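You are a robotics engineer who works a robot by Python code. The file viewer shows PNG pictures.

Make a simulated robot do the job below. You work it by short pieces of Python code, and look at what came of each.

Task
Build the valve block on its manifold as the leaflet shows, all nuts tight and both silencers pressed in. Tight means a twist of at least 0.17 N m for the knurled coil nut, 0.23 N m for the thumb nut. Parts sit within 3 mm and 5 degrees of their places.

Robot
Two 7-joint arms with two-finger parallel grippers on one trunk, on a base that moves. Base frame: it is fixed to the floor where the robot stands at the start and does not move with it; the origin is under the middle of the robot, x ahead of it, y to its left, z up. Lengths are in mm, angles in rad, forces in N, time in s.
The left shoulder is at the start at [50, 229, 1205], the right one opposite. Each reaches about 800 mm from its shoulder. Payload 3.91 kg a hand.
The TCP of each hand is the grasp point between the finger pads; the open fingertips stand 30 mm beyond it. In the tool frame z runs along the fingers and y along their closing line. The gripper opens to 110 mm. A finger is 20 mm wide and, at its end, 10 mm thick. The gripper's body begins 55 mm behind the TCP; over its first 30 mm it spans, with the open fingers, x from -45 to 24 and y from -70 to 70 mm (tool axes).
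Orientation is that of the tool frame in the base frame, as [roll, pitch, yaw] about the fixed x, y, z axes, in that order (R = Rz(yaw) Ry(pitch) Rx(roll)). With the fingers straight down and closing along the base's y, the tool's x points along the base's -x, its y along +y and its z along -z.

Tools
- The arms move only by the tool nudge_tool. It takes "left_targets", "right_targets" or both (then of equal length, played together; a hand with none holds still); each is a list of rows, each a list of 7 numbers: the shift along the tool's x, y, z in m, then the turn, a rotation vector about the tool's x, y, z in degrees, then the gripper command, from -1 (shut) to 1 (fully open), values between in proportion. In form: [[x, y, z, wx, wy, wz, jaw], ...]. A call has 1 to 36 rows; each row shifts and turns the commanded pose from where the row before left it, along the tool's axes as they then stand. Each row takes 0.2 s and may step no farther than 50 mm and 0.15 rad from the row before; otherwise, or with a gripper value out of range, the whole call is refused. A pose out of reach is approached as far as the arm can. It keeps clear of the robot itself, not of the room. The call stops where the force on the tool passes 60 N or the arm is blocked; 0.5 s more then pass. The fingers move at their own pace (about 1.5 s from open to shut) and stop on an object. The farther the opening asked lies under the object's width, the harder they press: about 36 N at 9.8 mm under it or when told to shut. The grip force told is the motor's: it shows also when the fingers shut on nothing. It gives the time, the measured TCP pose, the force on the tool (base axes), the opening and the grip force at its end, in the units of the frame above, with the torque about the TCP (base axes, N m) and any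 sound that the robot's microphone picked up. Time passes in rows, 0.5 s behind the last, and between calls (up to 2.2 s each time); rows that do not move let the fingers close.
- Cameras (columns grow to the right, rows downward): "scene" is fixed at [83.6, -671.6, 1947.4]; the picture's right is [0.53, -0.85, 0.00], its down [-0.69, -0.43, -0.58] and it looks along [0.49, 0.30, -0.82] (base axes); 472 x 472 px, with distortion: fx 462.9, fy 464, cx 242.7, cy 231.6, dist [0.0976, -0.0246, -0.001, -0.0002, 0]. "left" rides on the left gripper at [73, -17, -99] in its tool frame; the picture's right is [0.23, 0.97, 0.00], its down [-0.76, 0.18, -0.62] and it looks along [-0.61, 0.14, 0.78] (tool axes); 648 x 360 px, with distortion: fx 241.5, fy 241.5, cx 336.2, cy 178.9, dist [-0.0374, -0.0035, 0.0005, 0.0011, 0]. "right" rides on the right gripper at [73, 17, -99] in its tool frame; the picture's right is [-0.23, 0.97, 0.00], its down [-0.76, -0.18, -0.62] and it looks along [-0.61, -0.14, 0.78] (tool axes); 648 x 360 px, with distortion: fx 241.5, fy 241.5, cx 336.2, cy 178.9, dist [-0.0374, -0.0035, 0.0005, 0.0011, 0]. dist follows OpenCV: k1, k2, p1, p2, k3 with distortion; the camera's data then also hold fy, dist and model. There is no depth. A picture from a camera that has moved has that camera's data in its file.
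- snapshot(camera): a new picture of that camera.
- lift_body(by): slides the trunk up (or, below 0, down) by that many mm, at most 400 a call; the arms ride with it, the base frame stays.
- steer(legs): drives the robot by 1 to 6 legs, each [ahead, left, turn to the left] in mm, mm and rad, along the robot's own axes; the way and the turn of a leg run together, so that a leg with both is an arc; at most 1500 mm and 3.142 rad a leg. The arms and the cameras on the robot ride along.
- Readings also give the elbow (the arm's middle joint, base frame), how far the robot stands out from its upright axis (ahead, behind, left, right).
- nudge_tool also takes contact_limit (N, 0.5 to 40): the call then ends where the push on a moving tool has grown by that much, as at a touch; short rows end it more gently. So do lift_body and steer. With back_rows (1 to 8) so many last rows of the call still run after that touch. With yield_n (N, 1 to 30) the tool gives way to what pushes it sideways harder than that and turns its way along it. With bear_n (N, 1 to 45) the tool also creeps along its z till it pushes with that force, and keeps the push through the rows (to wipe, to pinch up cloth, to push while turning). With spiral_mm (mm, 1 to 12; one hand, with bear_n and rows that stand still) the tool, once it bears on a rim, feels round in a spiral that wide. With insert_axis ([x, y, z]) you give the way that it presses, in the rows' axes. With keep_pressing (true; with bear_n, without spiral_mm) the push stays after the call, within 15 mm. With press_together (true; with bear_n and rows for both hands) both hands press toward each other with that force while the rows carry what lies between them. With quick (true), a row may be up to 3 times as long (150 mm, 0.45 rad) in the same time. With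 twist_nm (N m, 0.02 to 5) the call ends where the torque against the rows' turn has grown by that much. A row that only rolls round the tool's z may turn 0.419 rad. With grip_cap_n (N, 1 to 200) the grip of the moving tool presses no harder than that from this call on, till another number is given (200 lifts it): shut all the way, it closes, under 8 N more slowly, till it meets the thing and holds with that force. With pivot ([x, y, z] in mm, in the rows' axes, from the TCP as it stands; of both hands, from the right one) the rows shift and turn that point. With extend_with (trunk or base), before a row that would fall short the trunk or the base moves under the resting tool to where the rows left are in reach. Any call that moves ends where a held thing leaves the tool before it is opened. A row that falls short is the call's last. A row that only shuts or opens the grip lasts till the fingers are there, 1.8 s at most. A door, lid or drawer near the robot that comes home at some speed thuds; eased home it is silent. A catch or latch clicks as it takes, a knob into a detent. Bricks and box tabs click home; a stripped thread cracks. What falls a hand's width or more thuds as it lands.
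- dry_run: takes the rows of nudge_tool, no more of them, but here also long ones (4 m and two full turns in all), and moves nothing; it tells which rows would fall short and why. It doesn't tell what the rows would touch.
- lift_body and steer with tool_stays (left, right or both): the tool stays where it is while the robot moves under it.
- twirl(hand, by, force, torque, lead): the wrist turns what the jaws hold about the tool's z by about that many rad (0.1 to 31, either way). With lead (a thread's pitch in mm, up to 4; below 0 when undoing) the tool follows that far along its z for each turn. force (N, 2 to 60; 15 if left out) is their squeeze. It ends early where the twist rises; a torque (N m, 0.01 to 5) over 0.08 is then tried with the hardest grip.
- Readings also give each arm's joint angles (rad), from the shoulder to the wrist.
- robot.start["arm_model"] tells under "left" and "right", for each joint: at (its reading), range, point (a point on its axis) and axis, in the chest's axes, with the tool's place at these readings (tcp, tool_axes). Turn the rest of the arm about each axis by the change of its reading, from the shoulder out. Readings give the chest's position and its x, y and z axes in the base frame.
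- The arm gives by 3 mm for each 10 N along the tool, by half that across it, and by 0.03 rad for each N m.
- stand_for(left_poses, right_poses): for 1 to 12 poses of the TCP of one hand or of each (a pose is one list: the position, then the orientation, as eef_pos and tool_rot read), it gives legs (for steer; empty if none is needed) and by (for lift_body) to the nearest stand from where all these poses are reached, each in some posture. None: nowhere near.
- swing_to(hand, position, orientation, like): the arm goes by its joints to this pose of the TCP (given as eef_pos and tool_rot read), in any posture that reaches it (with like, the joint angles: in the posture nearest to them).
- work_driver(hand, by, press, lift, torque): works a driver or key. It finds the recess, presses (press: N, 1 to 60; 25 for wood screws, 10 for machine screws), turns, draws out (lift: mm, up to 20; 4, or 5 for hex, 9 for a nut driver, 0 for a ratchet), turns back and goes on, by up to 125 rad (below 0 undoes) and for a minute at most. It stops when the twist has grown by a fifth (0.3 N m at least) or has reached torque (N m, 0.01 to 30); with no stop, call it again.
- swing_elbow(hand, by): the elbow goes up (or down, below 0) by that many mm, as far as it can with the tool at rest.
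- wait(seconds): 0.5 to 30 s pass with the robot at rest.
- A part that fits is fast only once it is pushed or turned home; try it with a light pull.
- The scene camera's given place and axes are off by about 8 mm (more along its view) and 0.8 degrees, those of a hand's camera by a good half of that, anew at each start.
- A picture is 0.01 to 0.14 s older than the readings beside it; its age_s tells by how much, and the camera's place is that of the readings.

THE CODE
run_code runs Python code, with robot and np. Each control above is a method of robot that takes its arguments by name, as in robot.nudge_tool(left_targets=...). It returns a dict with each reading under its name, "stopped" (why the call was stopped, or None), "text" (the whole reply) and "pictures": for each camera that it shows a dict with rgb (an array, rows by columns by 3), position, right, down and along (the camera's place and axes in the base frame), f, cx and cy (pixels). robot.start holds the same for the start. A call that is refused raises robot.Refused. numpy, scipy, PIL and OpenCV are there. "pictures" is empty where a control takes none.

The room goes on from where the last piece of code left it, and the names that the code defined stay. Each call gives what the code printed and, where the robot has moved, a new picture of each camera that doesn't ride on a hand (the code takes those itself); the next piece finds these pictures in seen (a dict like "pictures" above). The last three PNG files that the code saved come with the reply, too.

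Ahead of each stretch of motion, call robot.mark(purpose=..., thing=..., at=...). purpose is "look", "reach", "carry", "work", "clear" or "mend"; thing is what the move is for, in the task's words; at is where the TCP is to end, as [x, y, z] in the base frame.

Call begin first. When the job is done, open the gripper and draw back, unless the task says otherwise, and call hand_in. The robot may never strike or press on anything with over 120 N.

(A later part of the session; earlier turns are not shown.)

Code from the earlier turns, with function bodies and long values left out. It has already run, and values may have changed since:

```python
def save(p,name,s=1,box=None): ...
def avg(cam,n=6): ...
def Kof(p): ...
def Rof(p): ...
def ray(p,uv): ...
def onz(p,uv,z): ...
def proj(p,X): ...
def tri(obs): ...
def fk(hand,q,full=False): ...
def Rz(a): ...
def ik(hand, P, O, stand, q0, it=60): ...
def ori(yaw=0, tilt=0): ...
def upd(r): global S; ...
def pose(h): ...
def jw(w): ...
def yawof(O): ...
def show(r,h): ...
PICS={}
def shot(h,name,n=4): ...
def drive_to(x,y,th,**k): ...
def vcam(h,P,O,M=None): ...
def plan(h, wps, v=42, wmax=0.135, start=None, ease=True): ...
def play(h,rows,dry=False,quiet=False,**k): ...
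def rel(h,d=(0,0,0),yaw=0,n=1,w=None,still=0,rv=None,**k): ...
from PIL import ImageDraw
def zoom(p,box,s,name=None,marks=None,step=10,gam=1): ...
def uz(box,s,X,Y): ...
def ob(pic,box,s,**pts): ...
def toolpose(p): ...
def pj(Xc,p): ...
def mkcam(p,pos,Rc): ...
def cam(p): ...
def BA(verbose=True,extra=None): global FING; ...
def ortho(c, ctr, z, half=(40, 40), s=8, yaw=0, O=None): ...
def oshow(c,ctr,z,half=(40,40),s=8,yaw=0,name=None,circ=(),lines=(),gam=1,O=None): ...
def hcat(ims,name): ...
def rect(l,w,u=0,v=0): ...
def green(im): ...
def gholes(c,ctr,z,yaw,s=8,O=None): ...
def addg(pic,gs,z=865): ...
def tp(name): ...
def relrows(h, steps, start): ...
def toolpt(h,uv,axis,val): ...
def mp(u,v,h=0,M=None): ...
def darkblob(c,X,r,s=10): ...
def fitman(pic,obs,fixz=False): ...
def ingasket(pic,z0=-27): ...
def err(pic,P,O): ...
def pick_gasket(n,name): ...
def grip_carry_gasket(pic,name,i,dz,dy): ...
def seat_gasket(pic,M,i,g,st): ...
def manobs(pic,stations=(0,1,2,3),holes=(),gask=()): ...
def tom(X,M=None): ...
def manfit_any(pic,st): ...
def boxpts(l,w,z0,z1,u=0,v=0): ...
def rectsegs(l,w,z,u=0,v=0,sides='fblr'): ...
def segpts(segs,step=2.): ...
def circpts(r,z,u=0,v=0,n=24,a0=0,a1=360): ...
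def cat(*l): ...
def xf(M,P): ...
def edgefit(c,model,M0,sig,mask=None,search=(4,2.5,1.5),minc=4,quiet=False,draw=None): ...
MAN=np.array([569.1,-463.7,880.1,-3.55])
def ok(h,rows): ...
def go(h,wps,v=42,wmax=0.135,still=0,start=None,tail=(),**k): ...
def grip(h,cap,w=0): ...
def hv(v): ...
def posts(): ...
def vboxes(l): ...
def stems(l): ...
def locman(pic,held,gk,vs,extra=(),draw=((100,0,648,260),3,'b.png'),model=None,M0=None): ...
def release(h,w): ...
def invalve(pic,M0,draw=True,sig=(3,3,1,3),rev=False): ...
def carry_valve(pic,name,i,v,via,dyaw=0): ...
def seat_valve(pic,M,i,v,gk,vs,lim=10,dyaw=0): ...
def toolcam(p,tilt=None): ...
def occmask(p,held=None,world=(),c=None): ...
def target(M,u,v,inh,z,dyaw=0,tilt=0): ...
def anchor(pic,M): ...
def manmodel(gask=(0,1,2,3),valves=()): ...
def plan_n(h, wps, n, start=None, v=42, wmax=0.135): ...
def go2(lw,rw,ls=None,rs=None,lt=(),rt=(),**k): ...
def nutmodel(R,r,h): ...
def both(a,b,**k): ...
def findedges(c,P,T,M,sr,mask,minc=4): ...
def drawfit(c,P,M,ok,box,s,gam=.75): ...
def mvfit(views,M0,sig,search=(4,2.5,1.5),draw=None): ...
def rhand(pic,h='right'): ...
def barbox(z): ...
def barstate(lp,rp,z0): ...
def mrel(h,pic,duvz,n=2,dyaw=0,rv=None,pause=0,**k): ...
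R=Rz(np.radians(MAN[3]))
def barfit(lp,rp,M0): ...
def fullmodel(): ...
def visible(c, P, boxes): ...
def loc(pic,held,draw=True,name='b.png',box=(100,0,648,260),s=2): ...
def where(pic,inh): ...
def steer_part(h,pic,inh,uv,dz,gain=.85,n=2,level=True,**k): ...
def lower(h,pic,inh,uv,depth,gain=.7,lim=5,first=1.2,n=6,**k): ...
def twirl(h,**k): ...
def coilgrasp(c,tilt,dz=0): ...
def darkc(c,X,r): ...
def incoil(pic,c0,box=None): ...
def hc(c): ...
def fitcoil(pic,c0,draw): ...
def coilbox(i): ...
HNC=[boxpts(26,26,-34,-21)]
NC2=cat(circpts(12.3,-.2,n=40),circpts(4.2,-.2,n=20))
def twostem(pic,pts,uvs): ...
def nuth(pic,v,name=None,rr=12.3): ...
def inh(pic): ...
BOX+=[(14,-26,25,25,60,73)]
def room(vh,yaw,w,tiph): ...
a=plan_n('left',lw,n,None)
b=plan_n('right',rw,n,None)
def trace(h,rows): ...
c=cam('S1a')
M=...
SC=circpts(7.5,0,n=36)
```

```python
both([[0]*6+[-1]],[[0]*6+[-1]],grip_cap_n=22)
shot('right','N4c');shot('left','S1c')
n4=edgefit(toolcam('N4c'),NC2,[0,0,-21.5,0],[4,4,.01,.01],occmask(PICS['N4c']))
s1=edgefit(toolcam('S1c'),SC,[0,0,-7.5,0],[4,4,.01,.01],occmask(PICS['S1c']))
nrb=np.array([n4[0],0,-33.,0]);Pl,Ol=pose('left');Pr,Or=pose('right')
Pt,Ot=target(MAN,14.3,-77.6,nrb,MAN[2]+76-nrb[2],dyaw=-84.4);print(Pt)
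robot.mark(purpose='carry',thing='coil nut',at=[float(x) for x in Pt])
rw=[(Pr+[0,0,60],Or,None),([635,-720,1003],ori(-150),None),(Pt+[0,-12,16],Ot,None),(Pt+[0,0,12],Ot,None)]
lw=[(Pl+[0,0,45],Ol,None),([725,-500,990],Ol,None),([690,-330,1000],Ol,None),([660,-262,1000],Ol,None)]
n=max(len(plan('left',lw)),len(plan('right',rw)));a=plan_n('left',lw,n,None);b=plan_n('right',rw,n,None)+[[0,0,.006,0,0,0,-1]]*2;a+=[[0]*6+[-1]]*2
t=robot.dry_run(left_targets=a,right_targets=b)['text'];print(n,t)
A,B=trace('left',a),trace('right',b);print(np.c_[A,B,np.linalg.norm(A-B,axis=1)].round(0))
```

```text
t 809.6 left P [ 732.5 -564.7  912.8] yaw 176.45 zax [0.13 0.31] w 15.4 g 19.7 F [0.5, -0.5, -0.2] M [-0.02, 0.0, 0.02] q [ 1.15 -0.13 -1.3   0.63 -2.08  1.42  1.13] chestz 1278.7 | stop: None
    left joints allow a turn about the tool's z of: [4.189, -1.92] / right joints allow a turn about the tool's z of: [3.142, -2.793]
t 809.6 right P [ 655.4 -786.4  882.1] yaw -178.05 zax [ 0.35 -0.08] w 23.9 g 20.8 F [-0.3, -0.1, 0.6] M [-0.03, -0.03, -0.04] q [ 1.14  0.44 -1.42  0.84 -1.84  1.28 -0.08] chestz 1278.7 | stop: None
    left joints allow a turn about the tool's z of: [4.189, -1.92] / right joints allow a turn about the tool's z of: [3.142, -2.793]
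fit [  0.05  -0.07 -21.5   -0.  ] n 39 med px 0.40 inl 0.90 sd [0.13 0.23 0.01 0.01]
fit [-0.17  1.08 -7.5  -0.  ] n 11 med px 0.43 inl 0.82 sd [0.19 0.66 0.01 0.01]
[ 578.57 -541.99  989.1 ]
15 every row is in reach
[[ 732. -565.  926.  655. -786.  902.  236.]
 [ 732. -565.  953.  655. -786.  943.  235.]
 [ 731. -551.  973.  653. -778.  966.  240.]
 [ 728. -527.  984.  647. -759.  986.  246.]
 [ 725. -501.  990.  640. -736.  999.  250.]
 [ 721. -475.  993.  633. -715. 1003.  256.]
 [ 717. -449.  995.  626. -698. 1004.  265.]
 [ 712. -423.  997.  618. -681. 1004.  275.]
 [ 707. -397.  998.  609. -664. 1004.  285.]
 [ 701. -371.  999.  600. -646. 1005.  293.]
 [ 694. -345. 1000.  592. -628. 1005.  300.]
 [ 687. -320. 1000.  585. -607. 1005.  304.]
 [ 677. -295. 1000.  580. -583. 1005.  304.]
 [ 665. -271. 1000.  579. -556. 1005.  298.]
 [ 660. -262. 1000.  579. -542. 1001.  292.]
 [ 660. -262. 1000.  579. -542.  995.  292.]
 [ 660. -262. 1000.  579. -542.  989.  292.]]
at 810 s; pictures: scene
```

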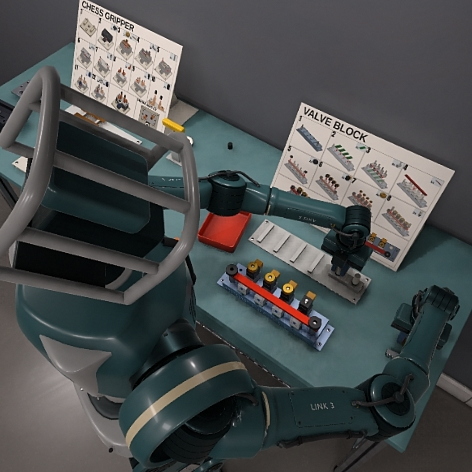

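```python
a2=[[0,0,-.005,0,0,0,-1],[0,0,-.008,0,0,0,-1]]+[list(x) for x in a];a2[2][2]+=.005;a2[3][2]+=.008
b2=[[0,0,-.005,0,0,0,-1],[0,0,-.008,0,0,0,-1]]+[list(x) for x in b];b2[2][2]+=.005;b2[3][2]+=.008
both(a2,b2)
shot('right','N4d');shot('left','S1d');c=cam('N4d');loc('N4d',HNC,True,box=(150,0,520,240),s=3);X=where('N4d',nrb)
zoom(PICS['S1d'],(280,80,400,190),7,gam=.7).save('a.png')
```

```text
t 813.9 left P [ 661.3 -262.7  999.4] yaw 176.45 zax [0.13 0.31] w 15.4 g 19.5 F [0.0, -0.3, 0.3] M [0.02, 0.01, 0.0] q [ 0.94  0.99 -1.16  2.14 -1.92  1.64  1.45] chestz 1278.7 | stop: None
    left joints allow a turn about the tool's z of: [4.538, -1.571] / right joints allow a turn about the tool's z of: [3.84, -2.269]
t 813.9 right P [ 578.8 -542.2  990.3] yaw -87.75 zax [-0.28  0.5 ] w 23.9 g 20.9 F [-0.1, 0.2, -0.6] M [0.0, 0.0, 0.02] q [ 1.27  0.46 -1.53  1.8  -1.84  1.54 -0.72] chestz 1278.7 | stop: None
    left joints allow a turn about the tool's z of: [4.538, -1.571] / right joints allow a turn about the tool's z of: [3.84, -2.269]
mv [ 570.17 -465.49  878.5    -4.03] [88] med 0.41 inl 0.74 sd [0.22 0.14 0.51 0.21]
part at [ 14.07 -75.69  78.04] TCP h 111.0 yaw -83.72 lean [-0.31  0.45]
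at 814 s; pictures: scene, b.png, a.png
```

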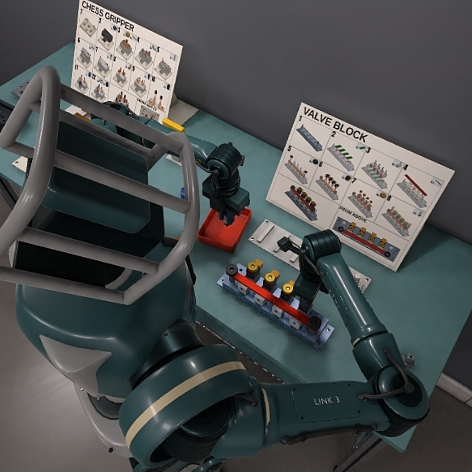

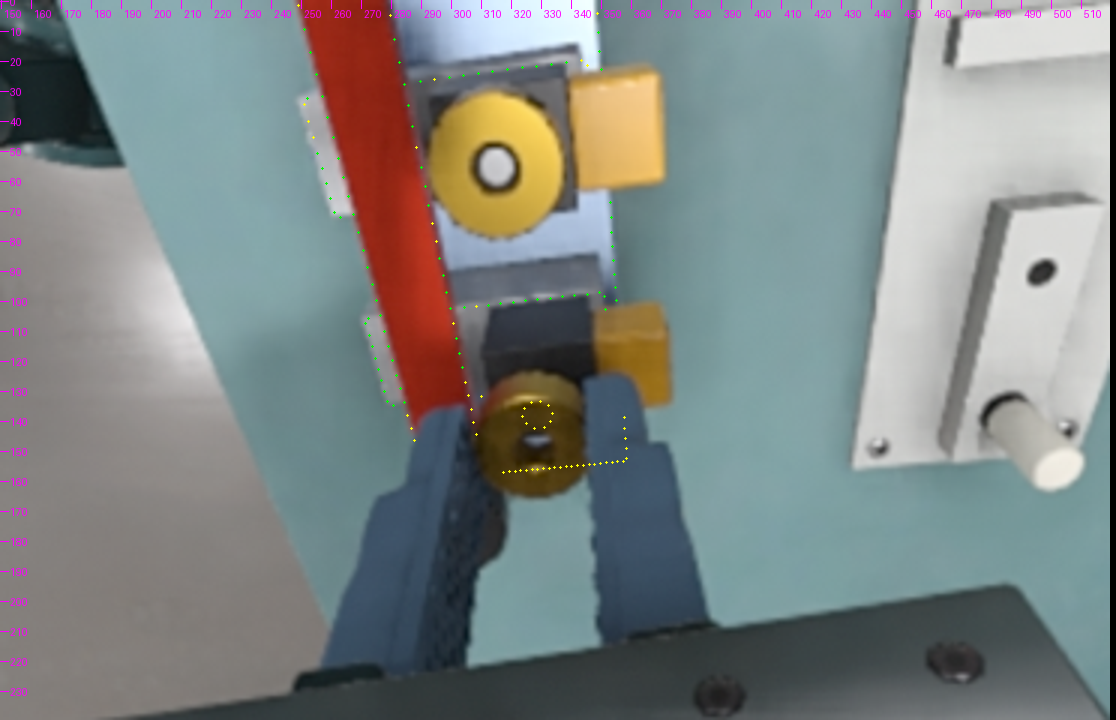

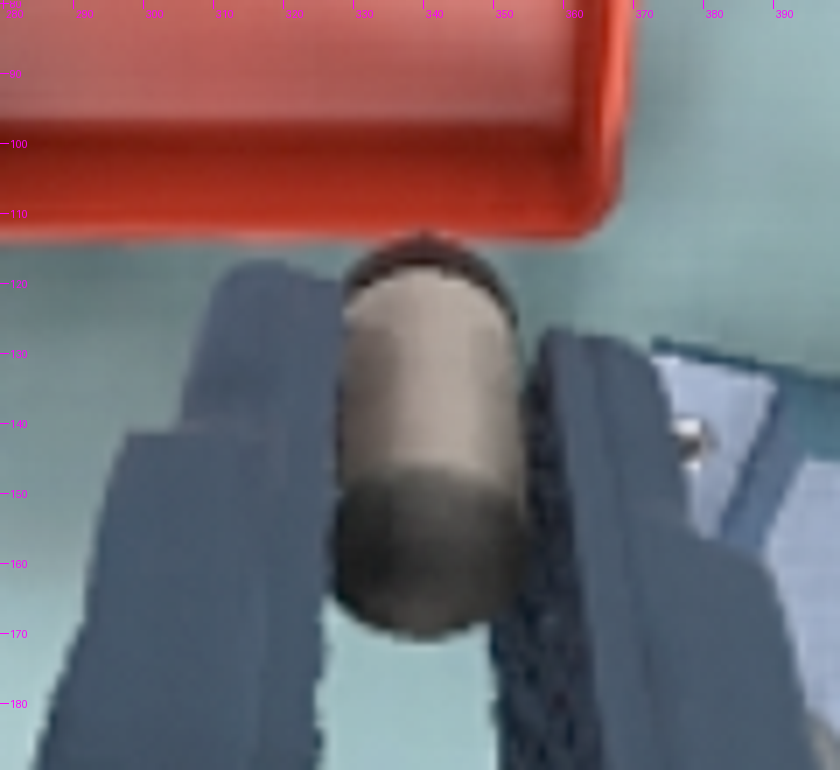

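```python
steer_part('right','N4d',nrb,(14.4,-77.2),-4,gain=.8,n=3)
shot('right','N4e');c=cam('N4e');loc('N4e',HNC,False);X=where('N4e',nrb)
hcat([zoom(PICS[n],(290,30,350,180),5,gam=.8) for n in('N3e','N3g','N4e')],'a.png')
```

```text
part at [ 14.07 -75.69  78.04] TCP h 111.0 yaw -83.72 lean [-0.31  0.45]
t 814.8 right P [ 580.2 -541.5  985.9] yaw -87.75 zax [ 0.22 -0.39] w 23.9 g 20.8 F [-0.3, 0.7, 0.5] M [-0.01, 0.01, -0.03] q [ 1.27  0.46 -1.54  1.8  -1.86  1.53 -0.71] chestz 1278.7 | stop: None
    right joints allow a turn about the tool's z of: [4.014, -2.269]
mv [ 570.55 -464.81  877.93   -3.91] [87] med 0.28 inl 0.77 sd [0.19 0.13 0.5  0.17]
part at [ 15.07 -76.7   74.62] TCP h 107.6 yaw -83.93 lean [ 0.25 -0.41]
at 815 s; pictures: scene, a.png
```

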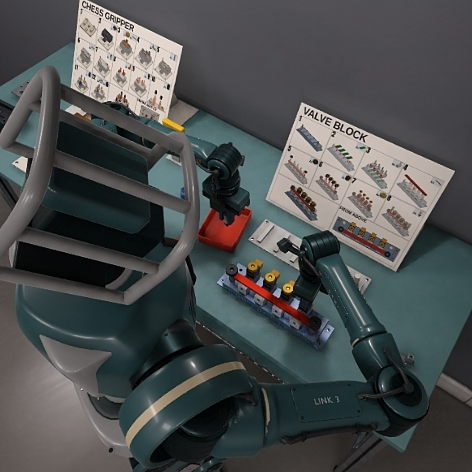

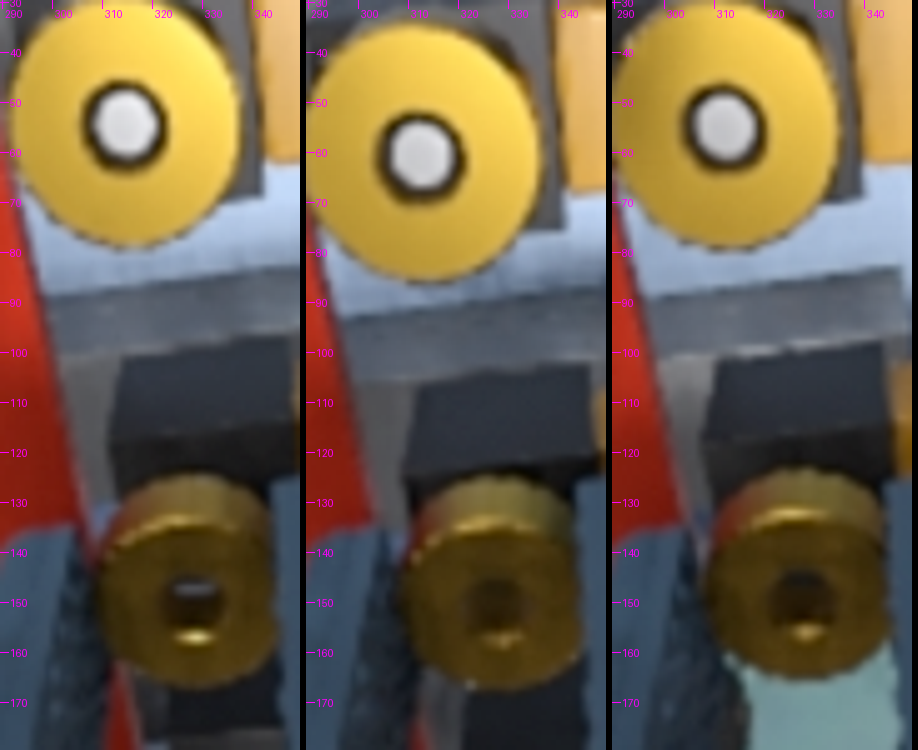

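```python
r=play('right',[[0,0,.0015,0,0,0,-1]]*8,contact_limit=5)
shot('right','N4f');c=cam('N4f');loc('N4f',HNC,False);X=where('N4f',nrb)
```

```text
t 816.7 right P [ 578.8 -541.6  981.1] yaw -87.75 zax [ 0.11 -0.4 ] w 23.9 g 20.3 F [-1.2, 0.1, 0.3] M [0.04, 0.05, -0.02] q [ 1.26  0.46 -1.55  1.8  -1.87  1.52 -0.71] chestz 1278.7 | stop: stopped in row 7 (right hand): the force on the tool changed by as much as was asked; the commanded pose now lies on the row's line, as far along as the tool got
    right joints allow a turn about the tool's z of: [4.014, -2.269] / stopped in row 7 (right hand): the force on the tool changed by as much as was asked; the commanded pose now lies on the row's line, as far along as the tool got
mv [ 569.83 -464.34  879.23   -3.95] [86] med 0.30 inl 0.79 sd [0.19 0.14 0.5  0.18]
part at [ 14.11 -76.68  68.5 ] TCP h 101.5 yaw -83.85 lean [ 0.24 -0.38]
at 817 s; pictures: scene
```

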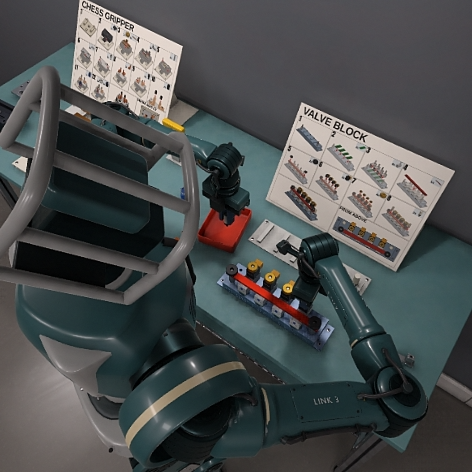

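```python
robot.mark(purpose='work',thing='coil nut',at=[578.8,-541.8,973.5])
r=play('right',[[0,0,0,0,0,22.5,-1]]*8,bear_n=4,twist_nm=0.15)
if not r['stopped']:
    r=twirl('right',by=31,force=15,lead=1.25,torque=0.26)
p=shot('right','N4h');loc('N4h',[boxpts(50,30,-60,-21)],True,box=(150,0,520,240),s=3);print(tom(tp('N4h')[0]));nuth('N4h',-78)
```

```text
t 819.0 right P [ 580.2 -541.9  978.5] yaw 91.93 zax [-0.19 -0.41] w 23.9 g 20.9 F [-1.7, 1.6, 2.6] M [0.0, 0.05, 0.04] q [ 0.96  0.4  -1.2   1.79 -2.1   1.78  2.31] chestz 1278.7 | stop: None
    right joints allow a turn about the tool's z of: [0.873, -5.411]
t 883.6 right P [ 579.5 -540.8  976.5] yaw 61.17 zax [-0.18  0.23] w 38.1 g 0.0 F [-0.1, 0.3, -0.9] M [-0.01, -0.04, 0.01] q [ 0.92  0.39 -1.14  1.78 -2.14  1.81  2.82] chestz 1278.7 | stop: None
    fingers rolled: 19.373 / strokes: 7
   keys ['left_mean force', 'right_mean force', 'fingers rolled', 'strokes']
mv [ 569.78 -462.19  879.69   -3.6 ] [191] med 0.23 inl 0.93 sd [0.07 0.09 0.28 0.05]
[ 14.12 -78.43  96.39]
N4h -78 top h 73.0
at 884 s; pictures: scene, b.png
```

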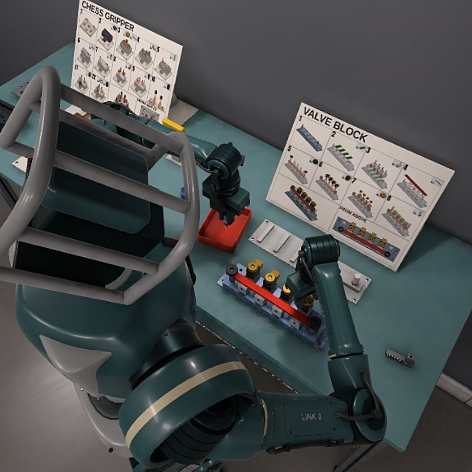

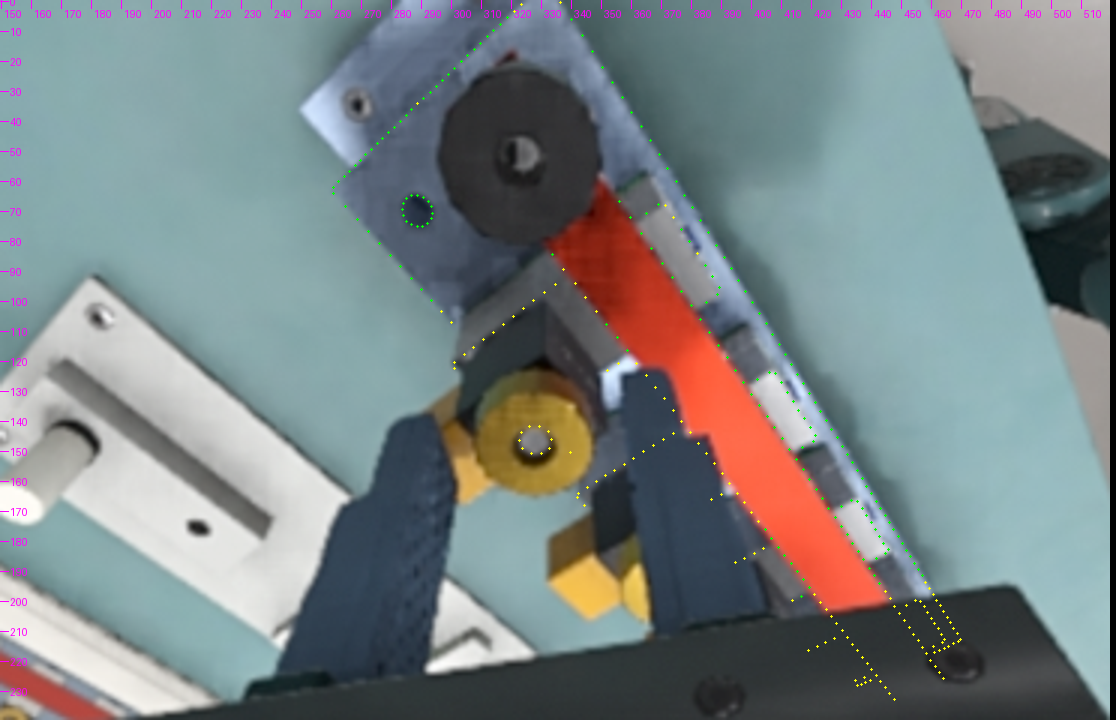

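```python
r=twirl('right',by=18,force=15,lead=1.25,torque=0.26)
p=shot('right','N4i');loc('N4i',[boxpts(50,30,-60,-21)],True,box=(100,0,520,240),s=3);print(tom(tp('N4i')[0]));nuth('N4i',-78);nuth('N4i',-26)
```

```text
t 929.4 right P [ 579.5 -540.8  976.3] yaw 95.83 zax [-0.15  0.56] w 38.1 g 0.0 F [-0.1, -0.4, 0.4] M [0.0, -0.01, -0.04] q [ 0.98  0.42 -1.22  1.78 -2.07  1.75  2.25] chestz 1278.7 | stop: the twist at the wrist rose to the torque asked for
    fingers rolled: 8.727 / strokes: 5 / stopped: the twist at the wrist rose to the torque asked for
   keys ['left_mean force', 'right_mean force', 'fingers rolled', 'strokes']
mv [ 570.2  -461.91  879.43   -3.74] [103] med 0.16 inl 0.97 sd [0.18 0.09 0.38 0.1 ]
[ 13.95 -78.67  96.75]
N4i -78 top h 73.8
N4i -26 top h 73.7
at 929 s; pictures: scene, b.png
```

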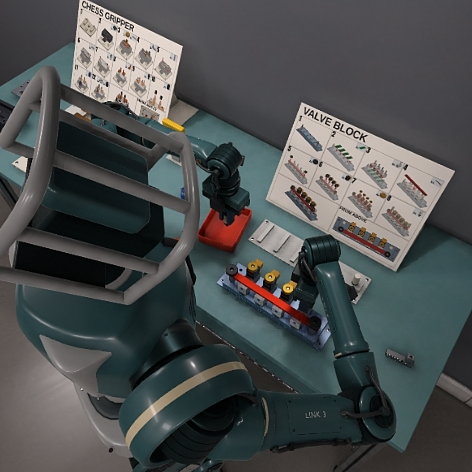

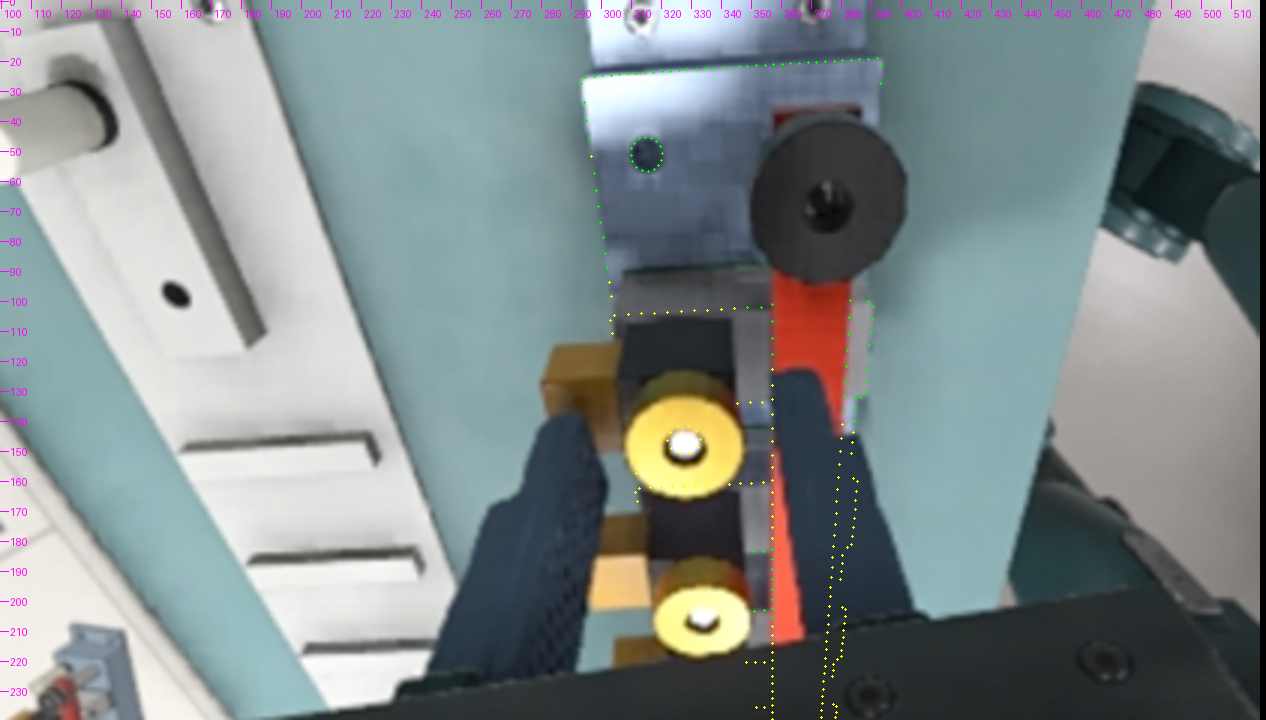

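```python
BOX+=[(14,-78,25,25,60,73)]
shot('left','S1e',8)
def silfit(pic,ztop,name=None,box=None):
    c=toolcam(pic);out=[]
    top=circpts(7.5,0,n=36);k=np.abs(top[0][:,1])<6;top=(top[0][k],top[1][k])
    t=edgefit(c,top,[0,0,ztop,0],[4,4,.01,.01],None,search=(3,2,1.5),quiet=True)
    col=circpts(8.5,0,n=24,a0=120,a1=240)
    b=edgefit(c,col,[0,0,ztop-34,0],[4,4,.01,.01],None,search=(2,1.5,1.5),quiet=True)
    print(pic,'top',t[:3],'collar',b[:3])
    if name:
        mk=np.vstack([proj(c,xf(t,top[0])),proj(c,xf(b,col[0]))]);im=zoom(c,box,10,gam=.7);d=ImageDraw.Draw(im)
        for q in mk: x=(q[0]-box[0]+.5)*10;y=(q[1]-box[1]+.5)*10;d.ellipse([x-1,y-1,x+1,y+1],fill=(0,255,0))
        for L in (10,14,18):
            q=proj(c,np.array([[b[0]-4,b[1],ztop-37.6-L]]))[0];x=(q[0]-box[0]+.5)*10;y=(q[1]-box[1]+.5)*10;d.line([x-6,y,x+6,y],fill=(255,255,0));d.text((x+8,y-5),str(L),fill=(255,255,0))
        im.save(name)
    return t,b
silfit('S1b',-7.5,'a.png',(310,100,370,180));silfit('S1c',-7.3);silfit('S1e',-7.3,'b.png',(310,100,370,180))
```

```text
S1b top [-0.44 -0.85 -7.5 ] collar [  1.1   -0.26 -41.5 ]
S1c top [-0.22  0.45 -7.3 ] collar [ -0.24  -1.02 -41.3 ]
S1e top [-0.33  0.29 -7.3 ] collar [  1.52   0.52 -41.3 ]
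at 929 s; pictures: a.png, b.png
```

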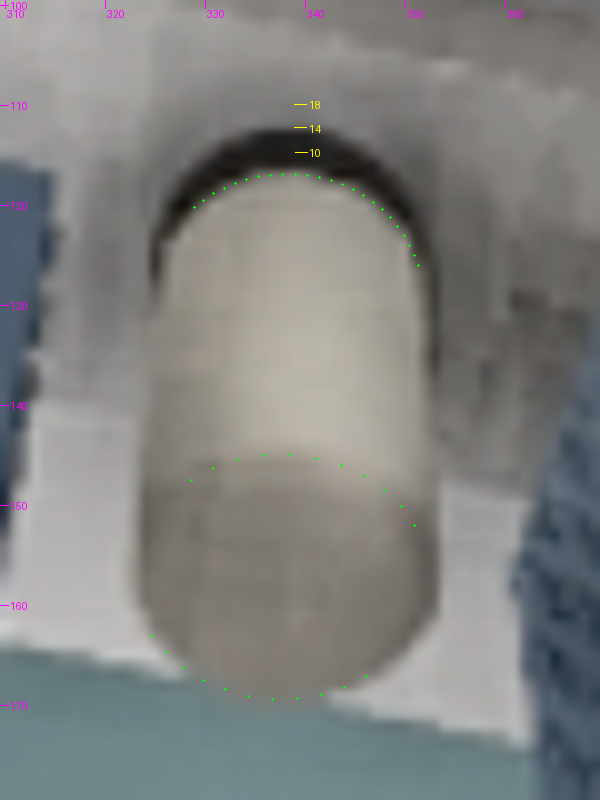

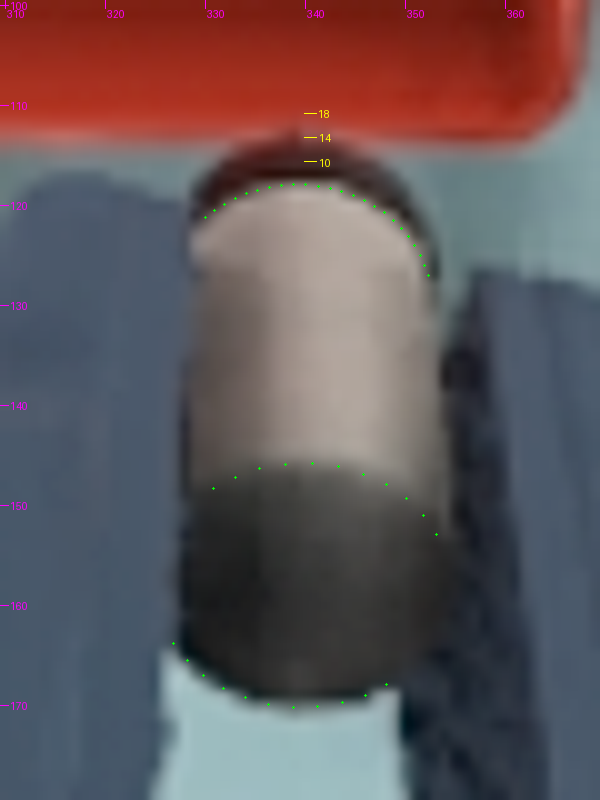

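```python
slb=np.array([0.1,0.3,-58.,0]);HS=[boxpts(19,19,-46,-6),boxpts(9,9,-59,-45)]
Pl,Ol=pose('left');Pr,Or=pose('right')
Pt,Ot=target(MAN,22,120,slb,MAN[2]+9-slb[2],dyaw=180);print(Pt)
robot.mark(purpose='carry',thing='silencer',at=[float(x) for x in Pt])
lw=[(Pt+[8,10,50],Ot,None),(Pt+[0,0,25],Ot,None)]
rw=[(Pr+[0,0,28],Or,37.5),([660,-585,1000],ori(140),30),([730.2,-614.9,975],ori(176.5),None)]
go2(lw,rw,lt=[[0,0,.0125,0,0,0,-1]]*2,rt=[[0,0,.0135,0,0,0,jw(30)]]*2)
shot('left','S1f');shot('right','S2a');loc('S1f',HS,True,box=(200,0,648,260),s=2);X=where('S1f',slb)
c=cam('S2a');S2=edgefit(c,SC,[729.9,-614.9,904.3,0],[4,4,.05,.01],occmask(PICS['S2a']),search=(6,3,2,1.5),draw=((280,80,380,170),8,'a.png'))
```

```text
[ 598.61 -345.    947.1 ]
t 932.9 left P [ 597.9 -344.2  946.2] yaw 176.28 zax [ 0.04 -0.32] w 14.7 g 21.0 F [-0.4, 1.1, 0.3] M [0.02, -0.02, -0.01] q [ 0.87  0.68 -1.3   2.09 -2.13  1.65  1.69] chestz 1279.0 | stop: None
    left joints allow a turn about the tool's z of: [4.887, -1.571] / right joints allow a turn about the tool's z of: [2.793, -3.316]
t 932.9 right P [ 729.5 -618.4  948.6] yaw 176.39 zax [0.12 0.03] w 30.2 g 0.1 F [0.3, -0.2, 0.2] M [-0.01, 0.03, 0.02] q [ 1.23  0.12 -1.38  0.85 -1.92  1.46  0.34] chestz 1279.0 | stop: None
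    left joints allow a turn about the tool's z of: [4.887, -1.571] / right joints allow a turn about the tool's z of: [2.793, -3.316]
mv [ 569.66 -463.89  878.94   -3.58] [112] med 0.17 inl 0.94 sd [0.11 0.13 0.24 0.04]
part at [ 20.53 120.13   8.76] TCP h 66.8 yaw 179.87 lean [ 0.07 -0.3 ]
fit [ 729.81 -613.43  904.3    -0.  ] n 36 med px 0.12 inl 1.00 sd [0.12 0.13 0.05 0.01]
at 933 s; pictures: scene, b.png, a.png
```

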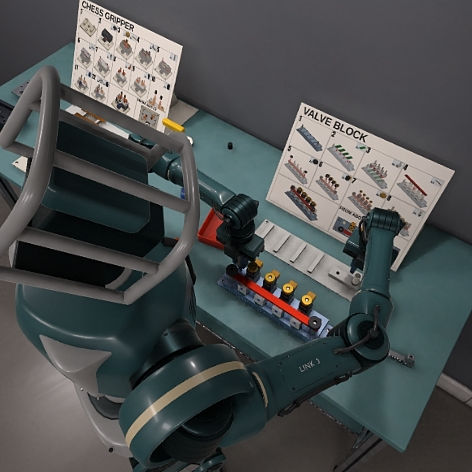

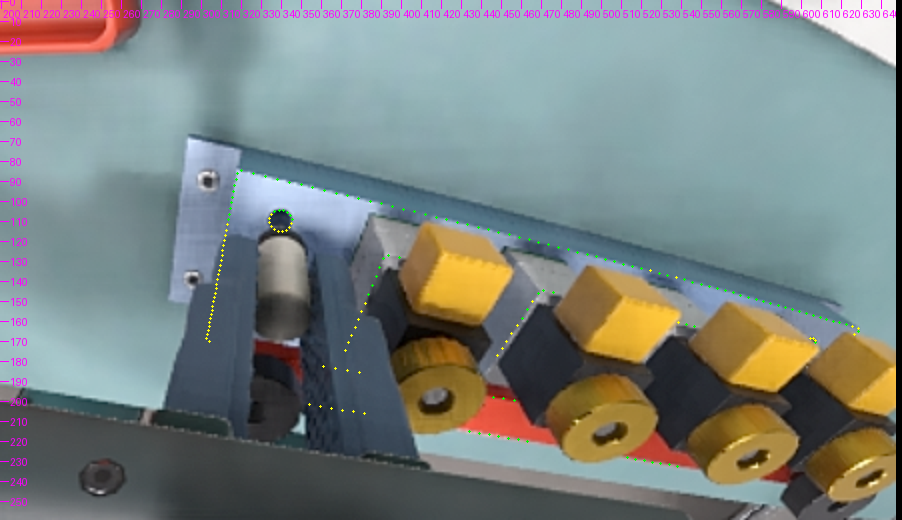

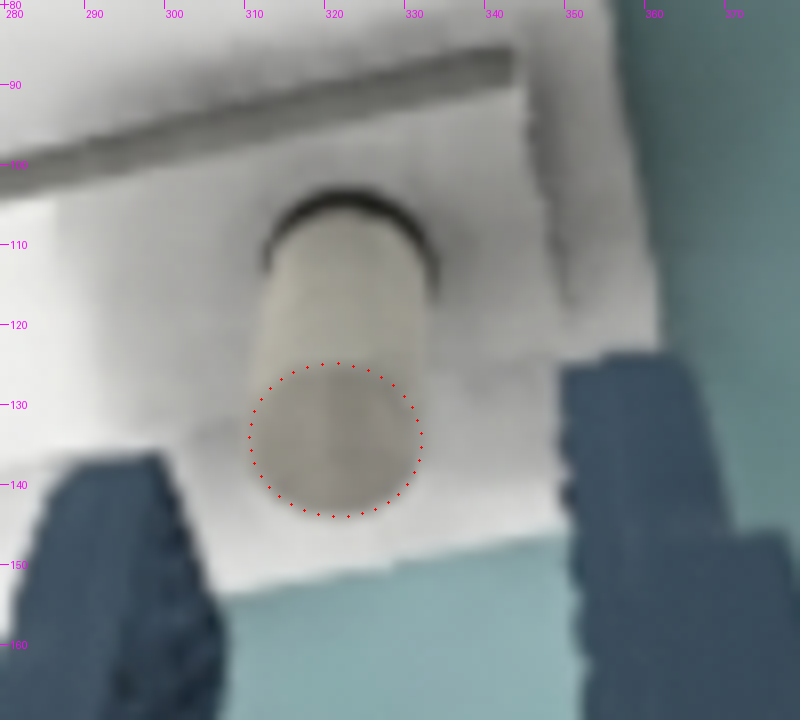

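```python
P,O=tp('S1f');X=where('S1f',slb);d=np.r_[(np.array([22,120])-X[:2])*.75,-4]
a=relrows('left',[(P+R@d,O,None,4)],(P,O))
Pr,Or=pose('right');b=relrows('right',[([729.9,-613.6,935],ori(176.5),None,2),([729.9,-613.6,912],ori(176.5),None,2)],(Pr,Or))
both(a,b)
shot('left','S1g');shot('right','S2b');loc('S1g',HS,True,box=(280,70,420,190),s=7);X=where('S1g',slb)
s2=edgefit(toolcam('S2b'),SC,[0,0,904.3-pose('right')[0][2],0],[4,4,.01,.01],occmask(PICS['S2b']),search=(5,3,2,1.5),draw=((270,100,390,200),6,'a.png'))
```

```text
part at [ 20.53 120.13   8.76] TCP h 66.8 yaw 179.87 lean [ 0.07 -0.3 ]
t 934.0 left P [ 599.6 -344.7  943. ] yaw 176.28 zax [ 0.04 -0.32] w 14.7 g 21.2 F [-0.3, 0.9, -0.3] M [0.0, 0.0, 0.01] q [ 0.87  0.68 -1.3   2.08 -2.13  1.65  1.68] chestz 1279.0 | stop: None
    left joints allow a turn about the tool's z of: [4.887, -1.571] / right joints allow a turn about the tool's z of: [2.793, -3.316]
t 934.0 right P [ 730.2 -613.2  911.4] yaw 176.39 zax [0.   0.03] w 30.2 g 0.1 F [0.5, -1.3, 0.4] M [0.02, -0.04, -0.02] q [ 1.18  0.07 -1.4   0.75 -1.94  1.38  0.3 ] chestz 1279.0 | stop: None
    left joints allow a turn about the tool's z of: [4.887, -1.571] / right joints allow a turn about the tool's z of: [2.793, -3.316]
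mv [ 569.04 -463.61  879.25   -3.61] [102] med 0.15 inl 0.93 sd [0.11 0.16 0.23 0.04]
part at [ 22.73 119.86   6.1 ] TCP h 64.1 yaw 179.89 lean [ 0.08 -0.32]
fit [ 2.35  0.34 -7.1   0.  ] n 31 med px 0.24 inl 0.74 sd [0.13 0.18 0.01 0.01]
at 934 s; pictures: scene, b.png, a.png
```

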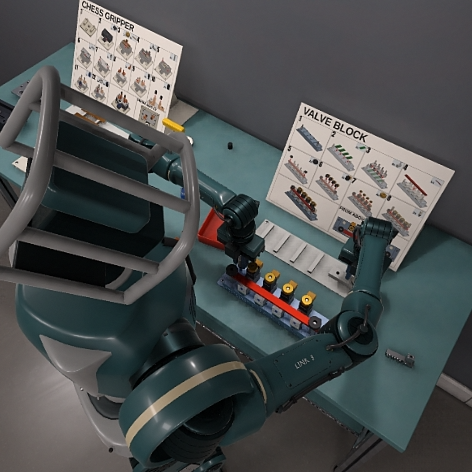

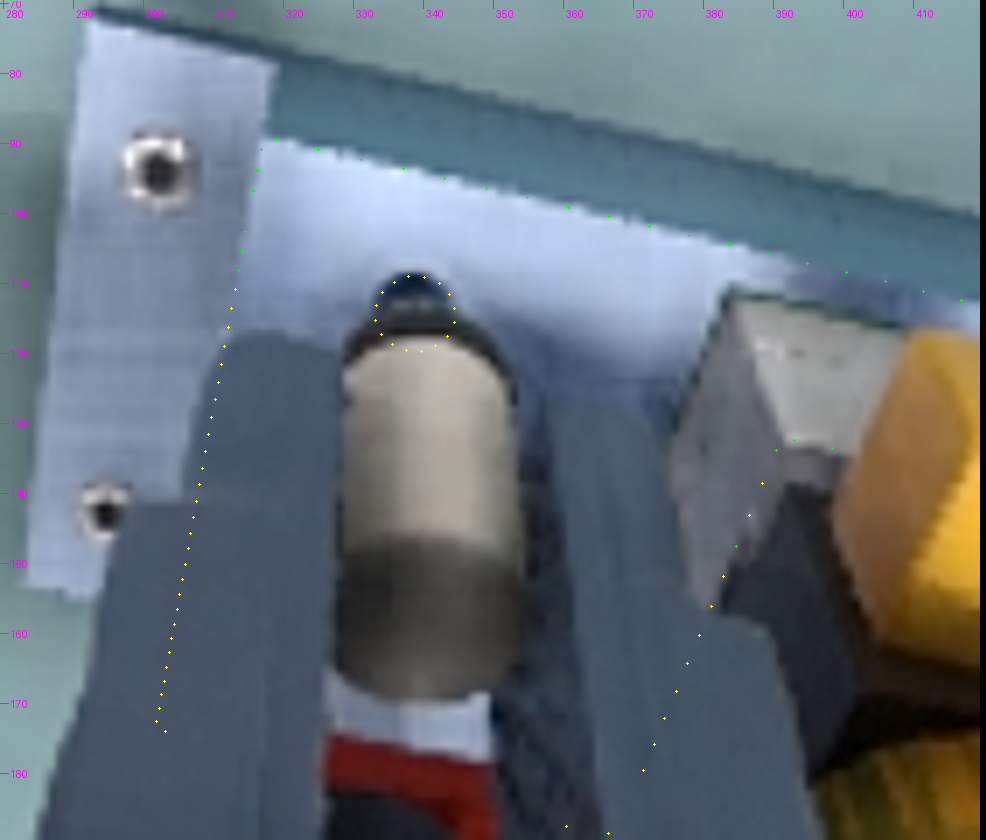

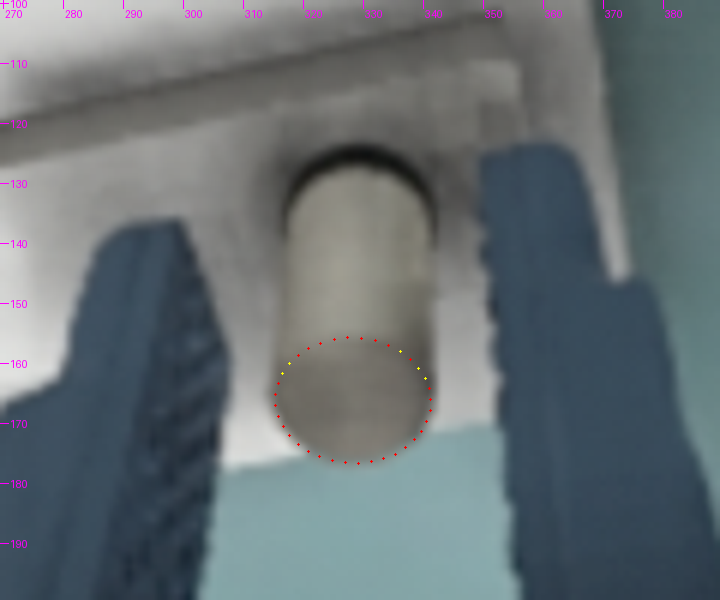

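```python
r=lower('left','S1g',slb,(22,120),X[2]+15,gain=.4,lim=6,n=10)
shot('left','S1h');loc('S1h',HS,True,box=(280,70,420,190),s=7);X=where('S1h',slb)
```

```text
part at [ 22.73 119.86   6.1 ] TCP h 64.1 yaw 179.89 lean [ 0.08 -0.32]
t 935.9 left P [ 599.3 -344.9  936.3] yaw 176.28 zax [-0.03 -0.43] w 14.7 g 21.5 F [-0.1, 0.3, 0.9] M [-0.04, 0.04, 0.01] q [ 0.86  0.68 -1.31  2.07 -2.15  1.63  1.67] chestz 1278.9 | stop: stopped in row 7 (left hand): the force on the tool changed by as much as was asked; the commanded pose now lies on the row's line, as far along as the tool got
    left joints allow a turn about the tool's z of: [4.887, -1.571] / stopped in row 7 (left hand): the force on the tool changed by as much as was asked; the commanded pose now lies on the row's line, as far along as the tool got
mv [ 569.46 -463.99  880.05   -3.65] [98] med 0.18 inl 0.89 sd [0.12 0.15 0.23 0.05]
part at [ 22.63 120.03  -1.55] TCP h 56.4 yaw 179.92 lean [ 0.02 -0.42]
at 936 s; pictures: scene, b.png
```

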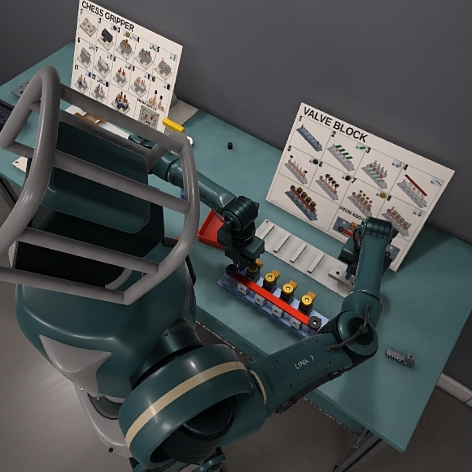

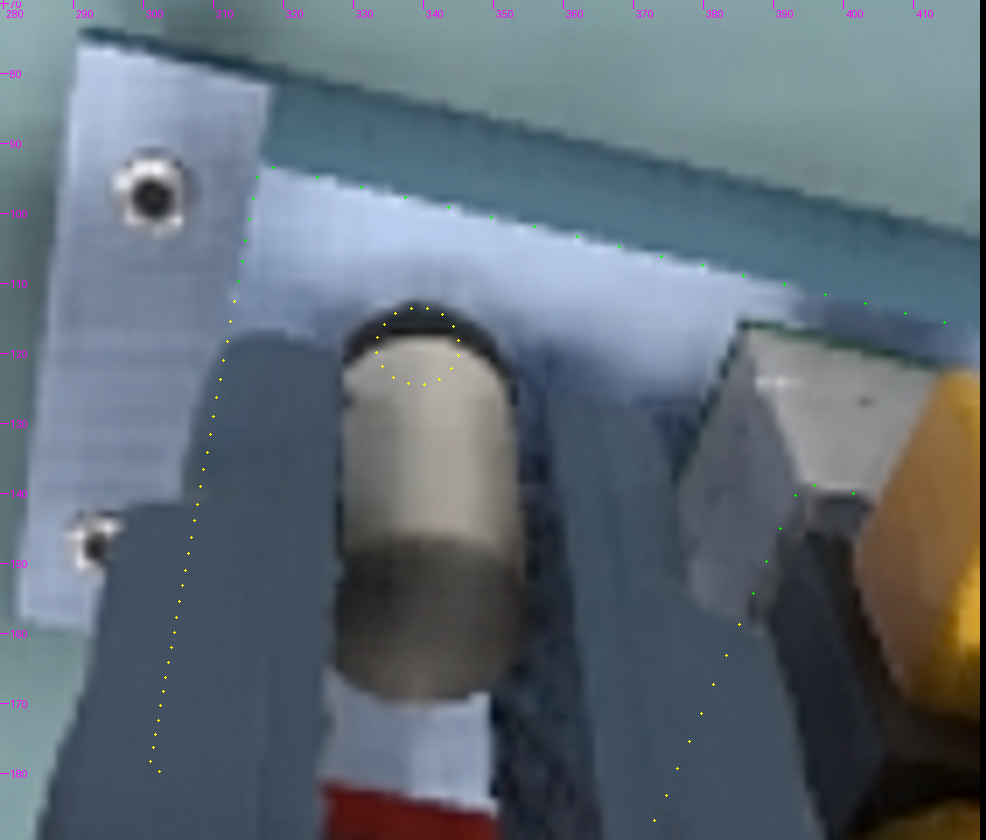

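```python
robot.mark(purpose='work',thing='silencer',at=[599.,-345.,925.])
r=play('left',[[0,0,0,0,0,0,-1]]*3,bear_n=25,spiral_mm=1.5,grip_cap_n=200)
print([l for l in r['text'].split('\n') if 'sound' in l or 'heard' in l or 'click' in l])
shot('left','S1i');loc('S1i',HS,True,box=(280,70,420,190),s=7);X=where('S1i',slb);silfit('S1i',-7.3)
```

```text
t 940.9 left P [ 598.1 -344.6  922.5] yaw 176.22 zax [ 0.11 -0.04] w 14.3 g 36.0 F [-1.3, 0.4, 2.0] M [0.01, -0.05, 0.01] q [ 0.84  0.67 -1.32  2.04 -2.17  1.61  1.67] chestz 1277.3 | stop: stopped in row 3 (left hand): it sank and bears again, or is held from two sides; the commanded pose is now the measured one
    left joints allow a turn about the tool's z of: [4.887, -1.745] / the left tool went since the first touch: [-1.5, -0.3, -12.5] / heard: snap / stopped in row 3 (left hand): it sank and bears again, or is held from two sides; the commanded pose is now the measured one
['heard: snap']
mv [ 570.32 -463.62  881.2    -3.62] [80] med 0.16 inl 0.93 sd [0.13 0.19 0.28 0.05]
part at [ 20.46 119.95 -16.35] TCP h 41.7 yaw 179.80 lean [0.14 0.03]
S1i top [-0.35  0.33 -7.3 ] collar [ -1.36  -0.14 -41.3 ]
at 941 s; pictures: scene, b.png
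```

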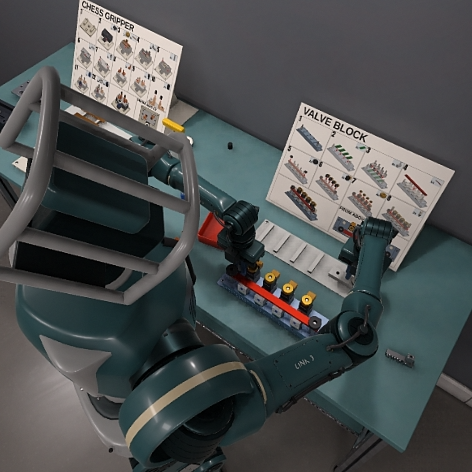

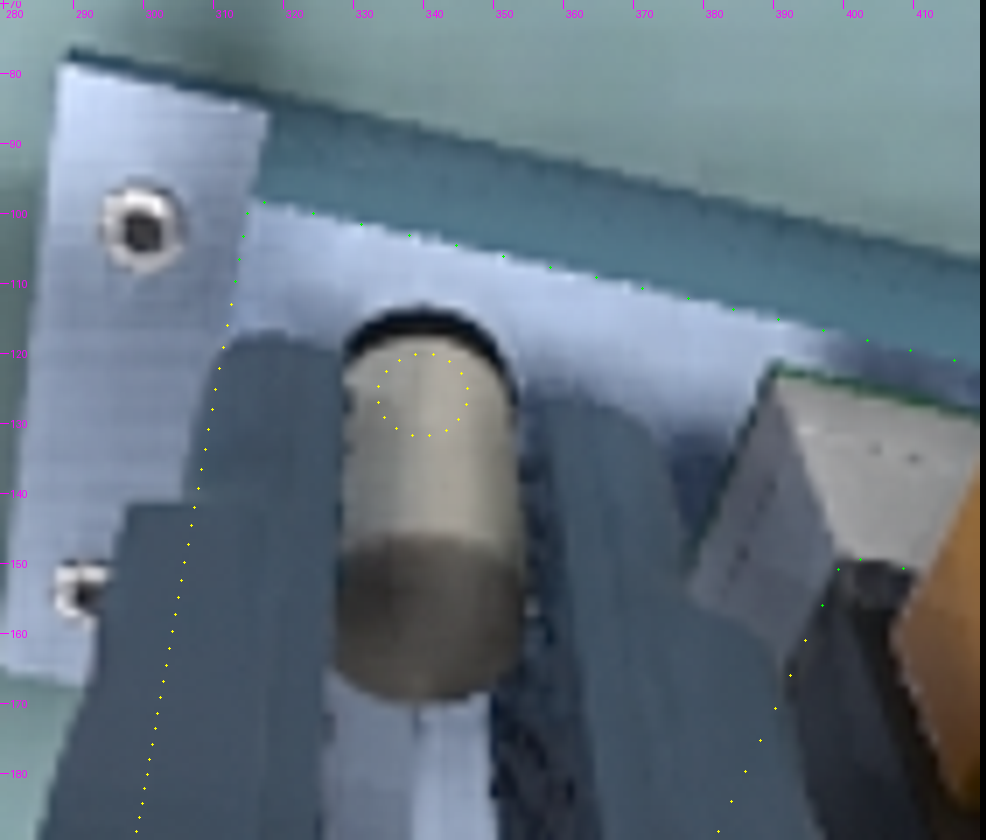

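```python
r=play('left',[[0,0,-.0007,0,0,0,-1]]*7,contact_limit=5)
shot('left','S1j');loc('S1j',HS,True,box=(280,70,420,190),s=7);X=where('S1j',slb);silfit('S1j',-7.3)
```

```text
t 942.4 left P [ 598.1 -344.6  922.5] yaw 176.33 zax [ 0.06 -0.04] w 14.3 g 36.3 F [-0.5, -0.4, -0.7] M [0.01, -0.02, 0.03] q [ 0.84  0.67 -1.32  2.05 -2.18  1.61  1.67] chestz 1278.6 | stop: stopped in row 5 (left hand): the force on the tool changed by as much as was asked; the commanded pose now lies on the row's line, as far along as the tool got
    left joints allow a turn about the tool's z of: [4.887, -1.745] / stopped in row 5 (left hand): the force on the tool changed by as much as was asked; the commanded pose now lies on the row's line, as far along as the tool got
mv [ 570.29 -463.71  881.02   -3.6 ] [80] med 0.16 inl 0.95 sd [0.13 0.18 0.27 0.05]
part at [ 20.51 120.01 -16.15] TCP h 41.9 yaw 179.87 lean [0.12 0.02]
S1j top [-0.34  0.35 -7.3 ] collar [ -1.38  -0.14 -41.3 ]
at 942 s; pictures: scene, b.png
```

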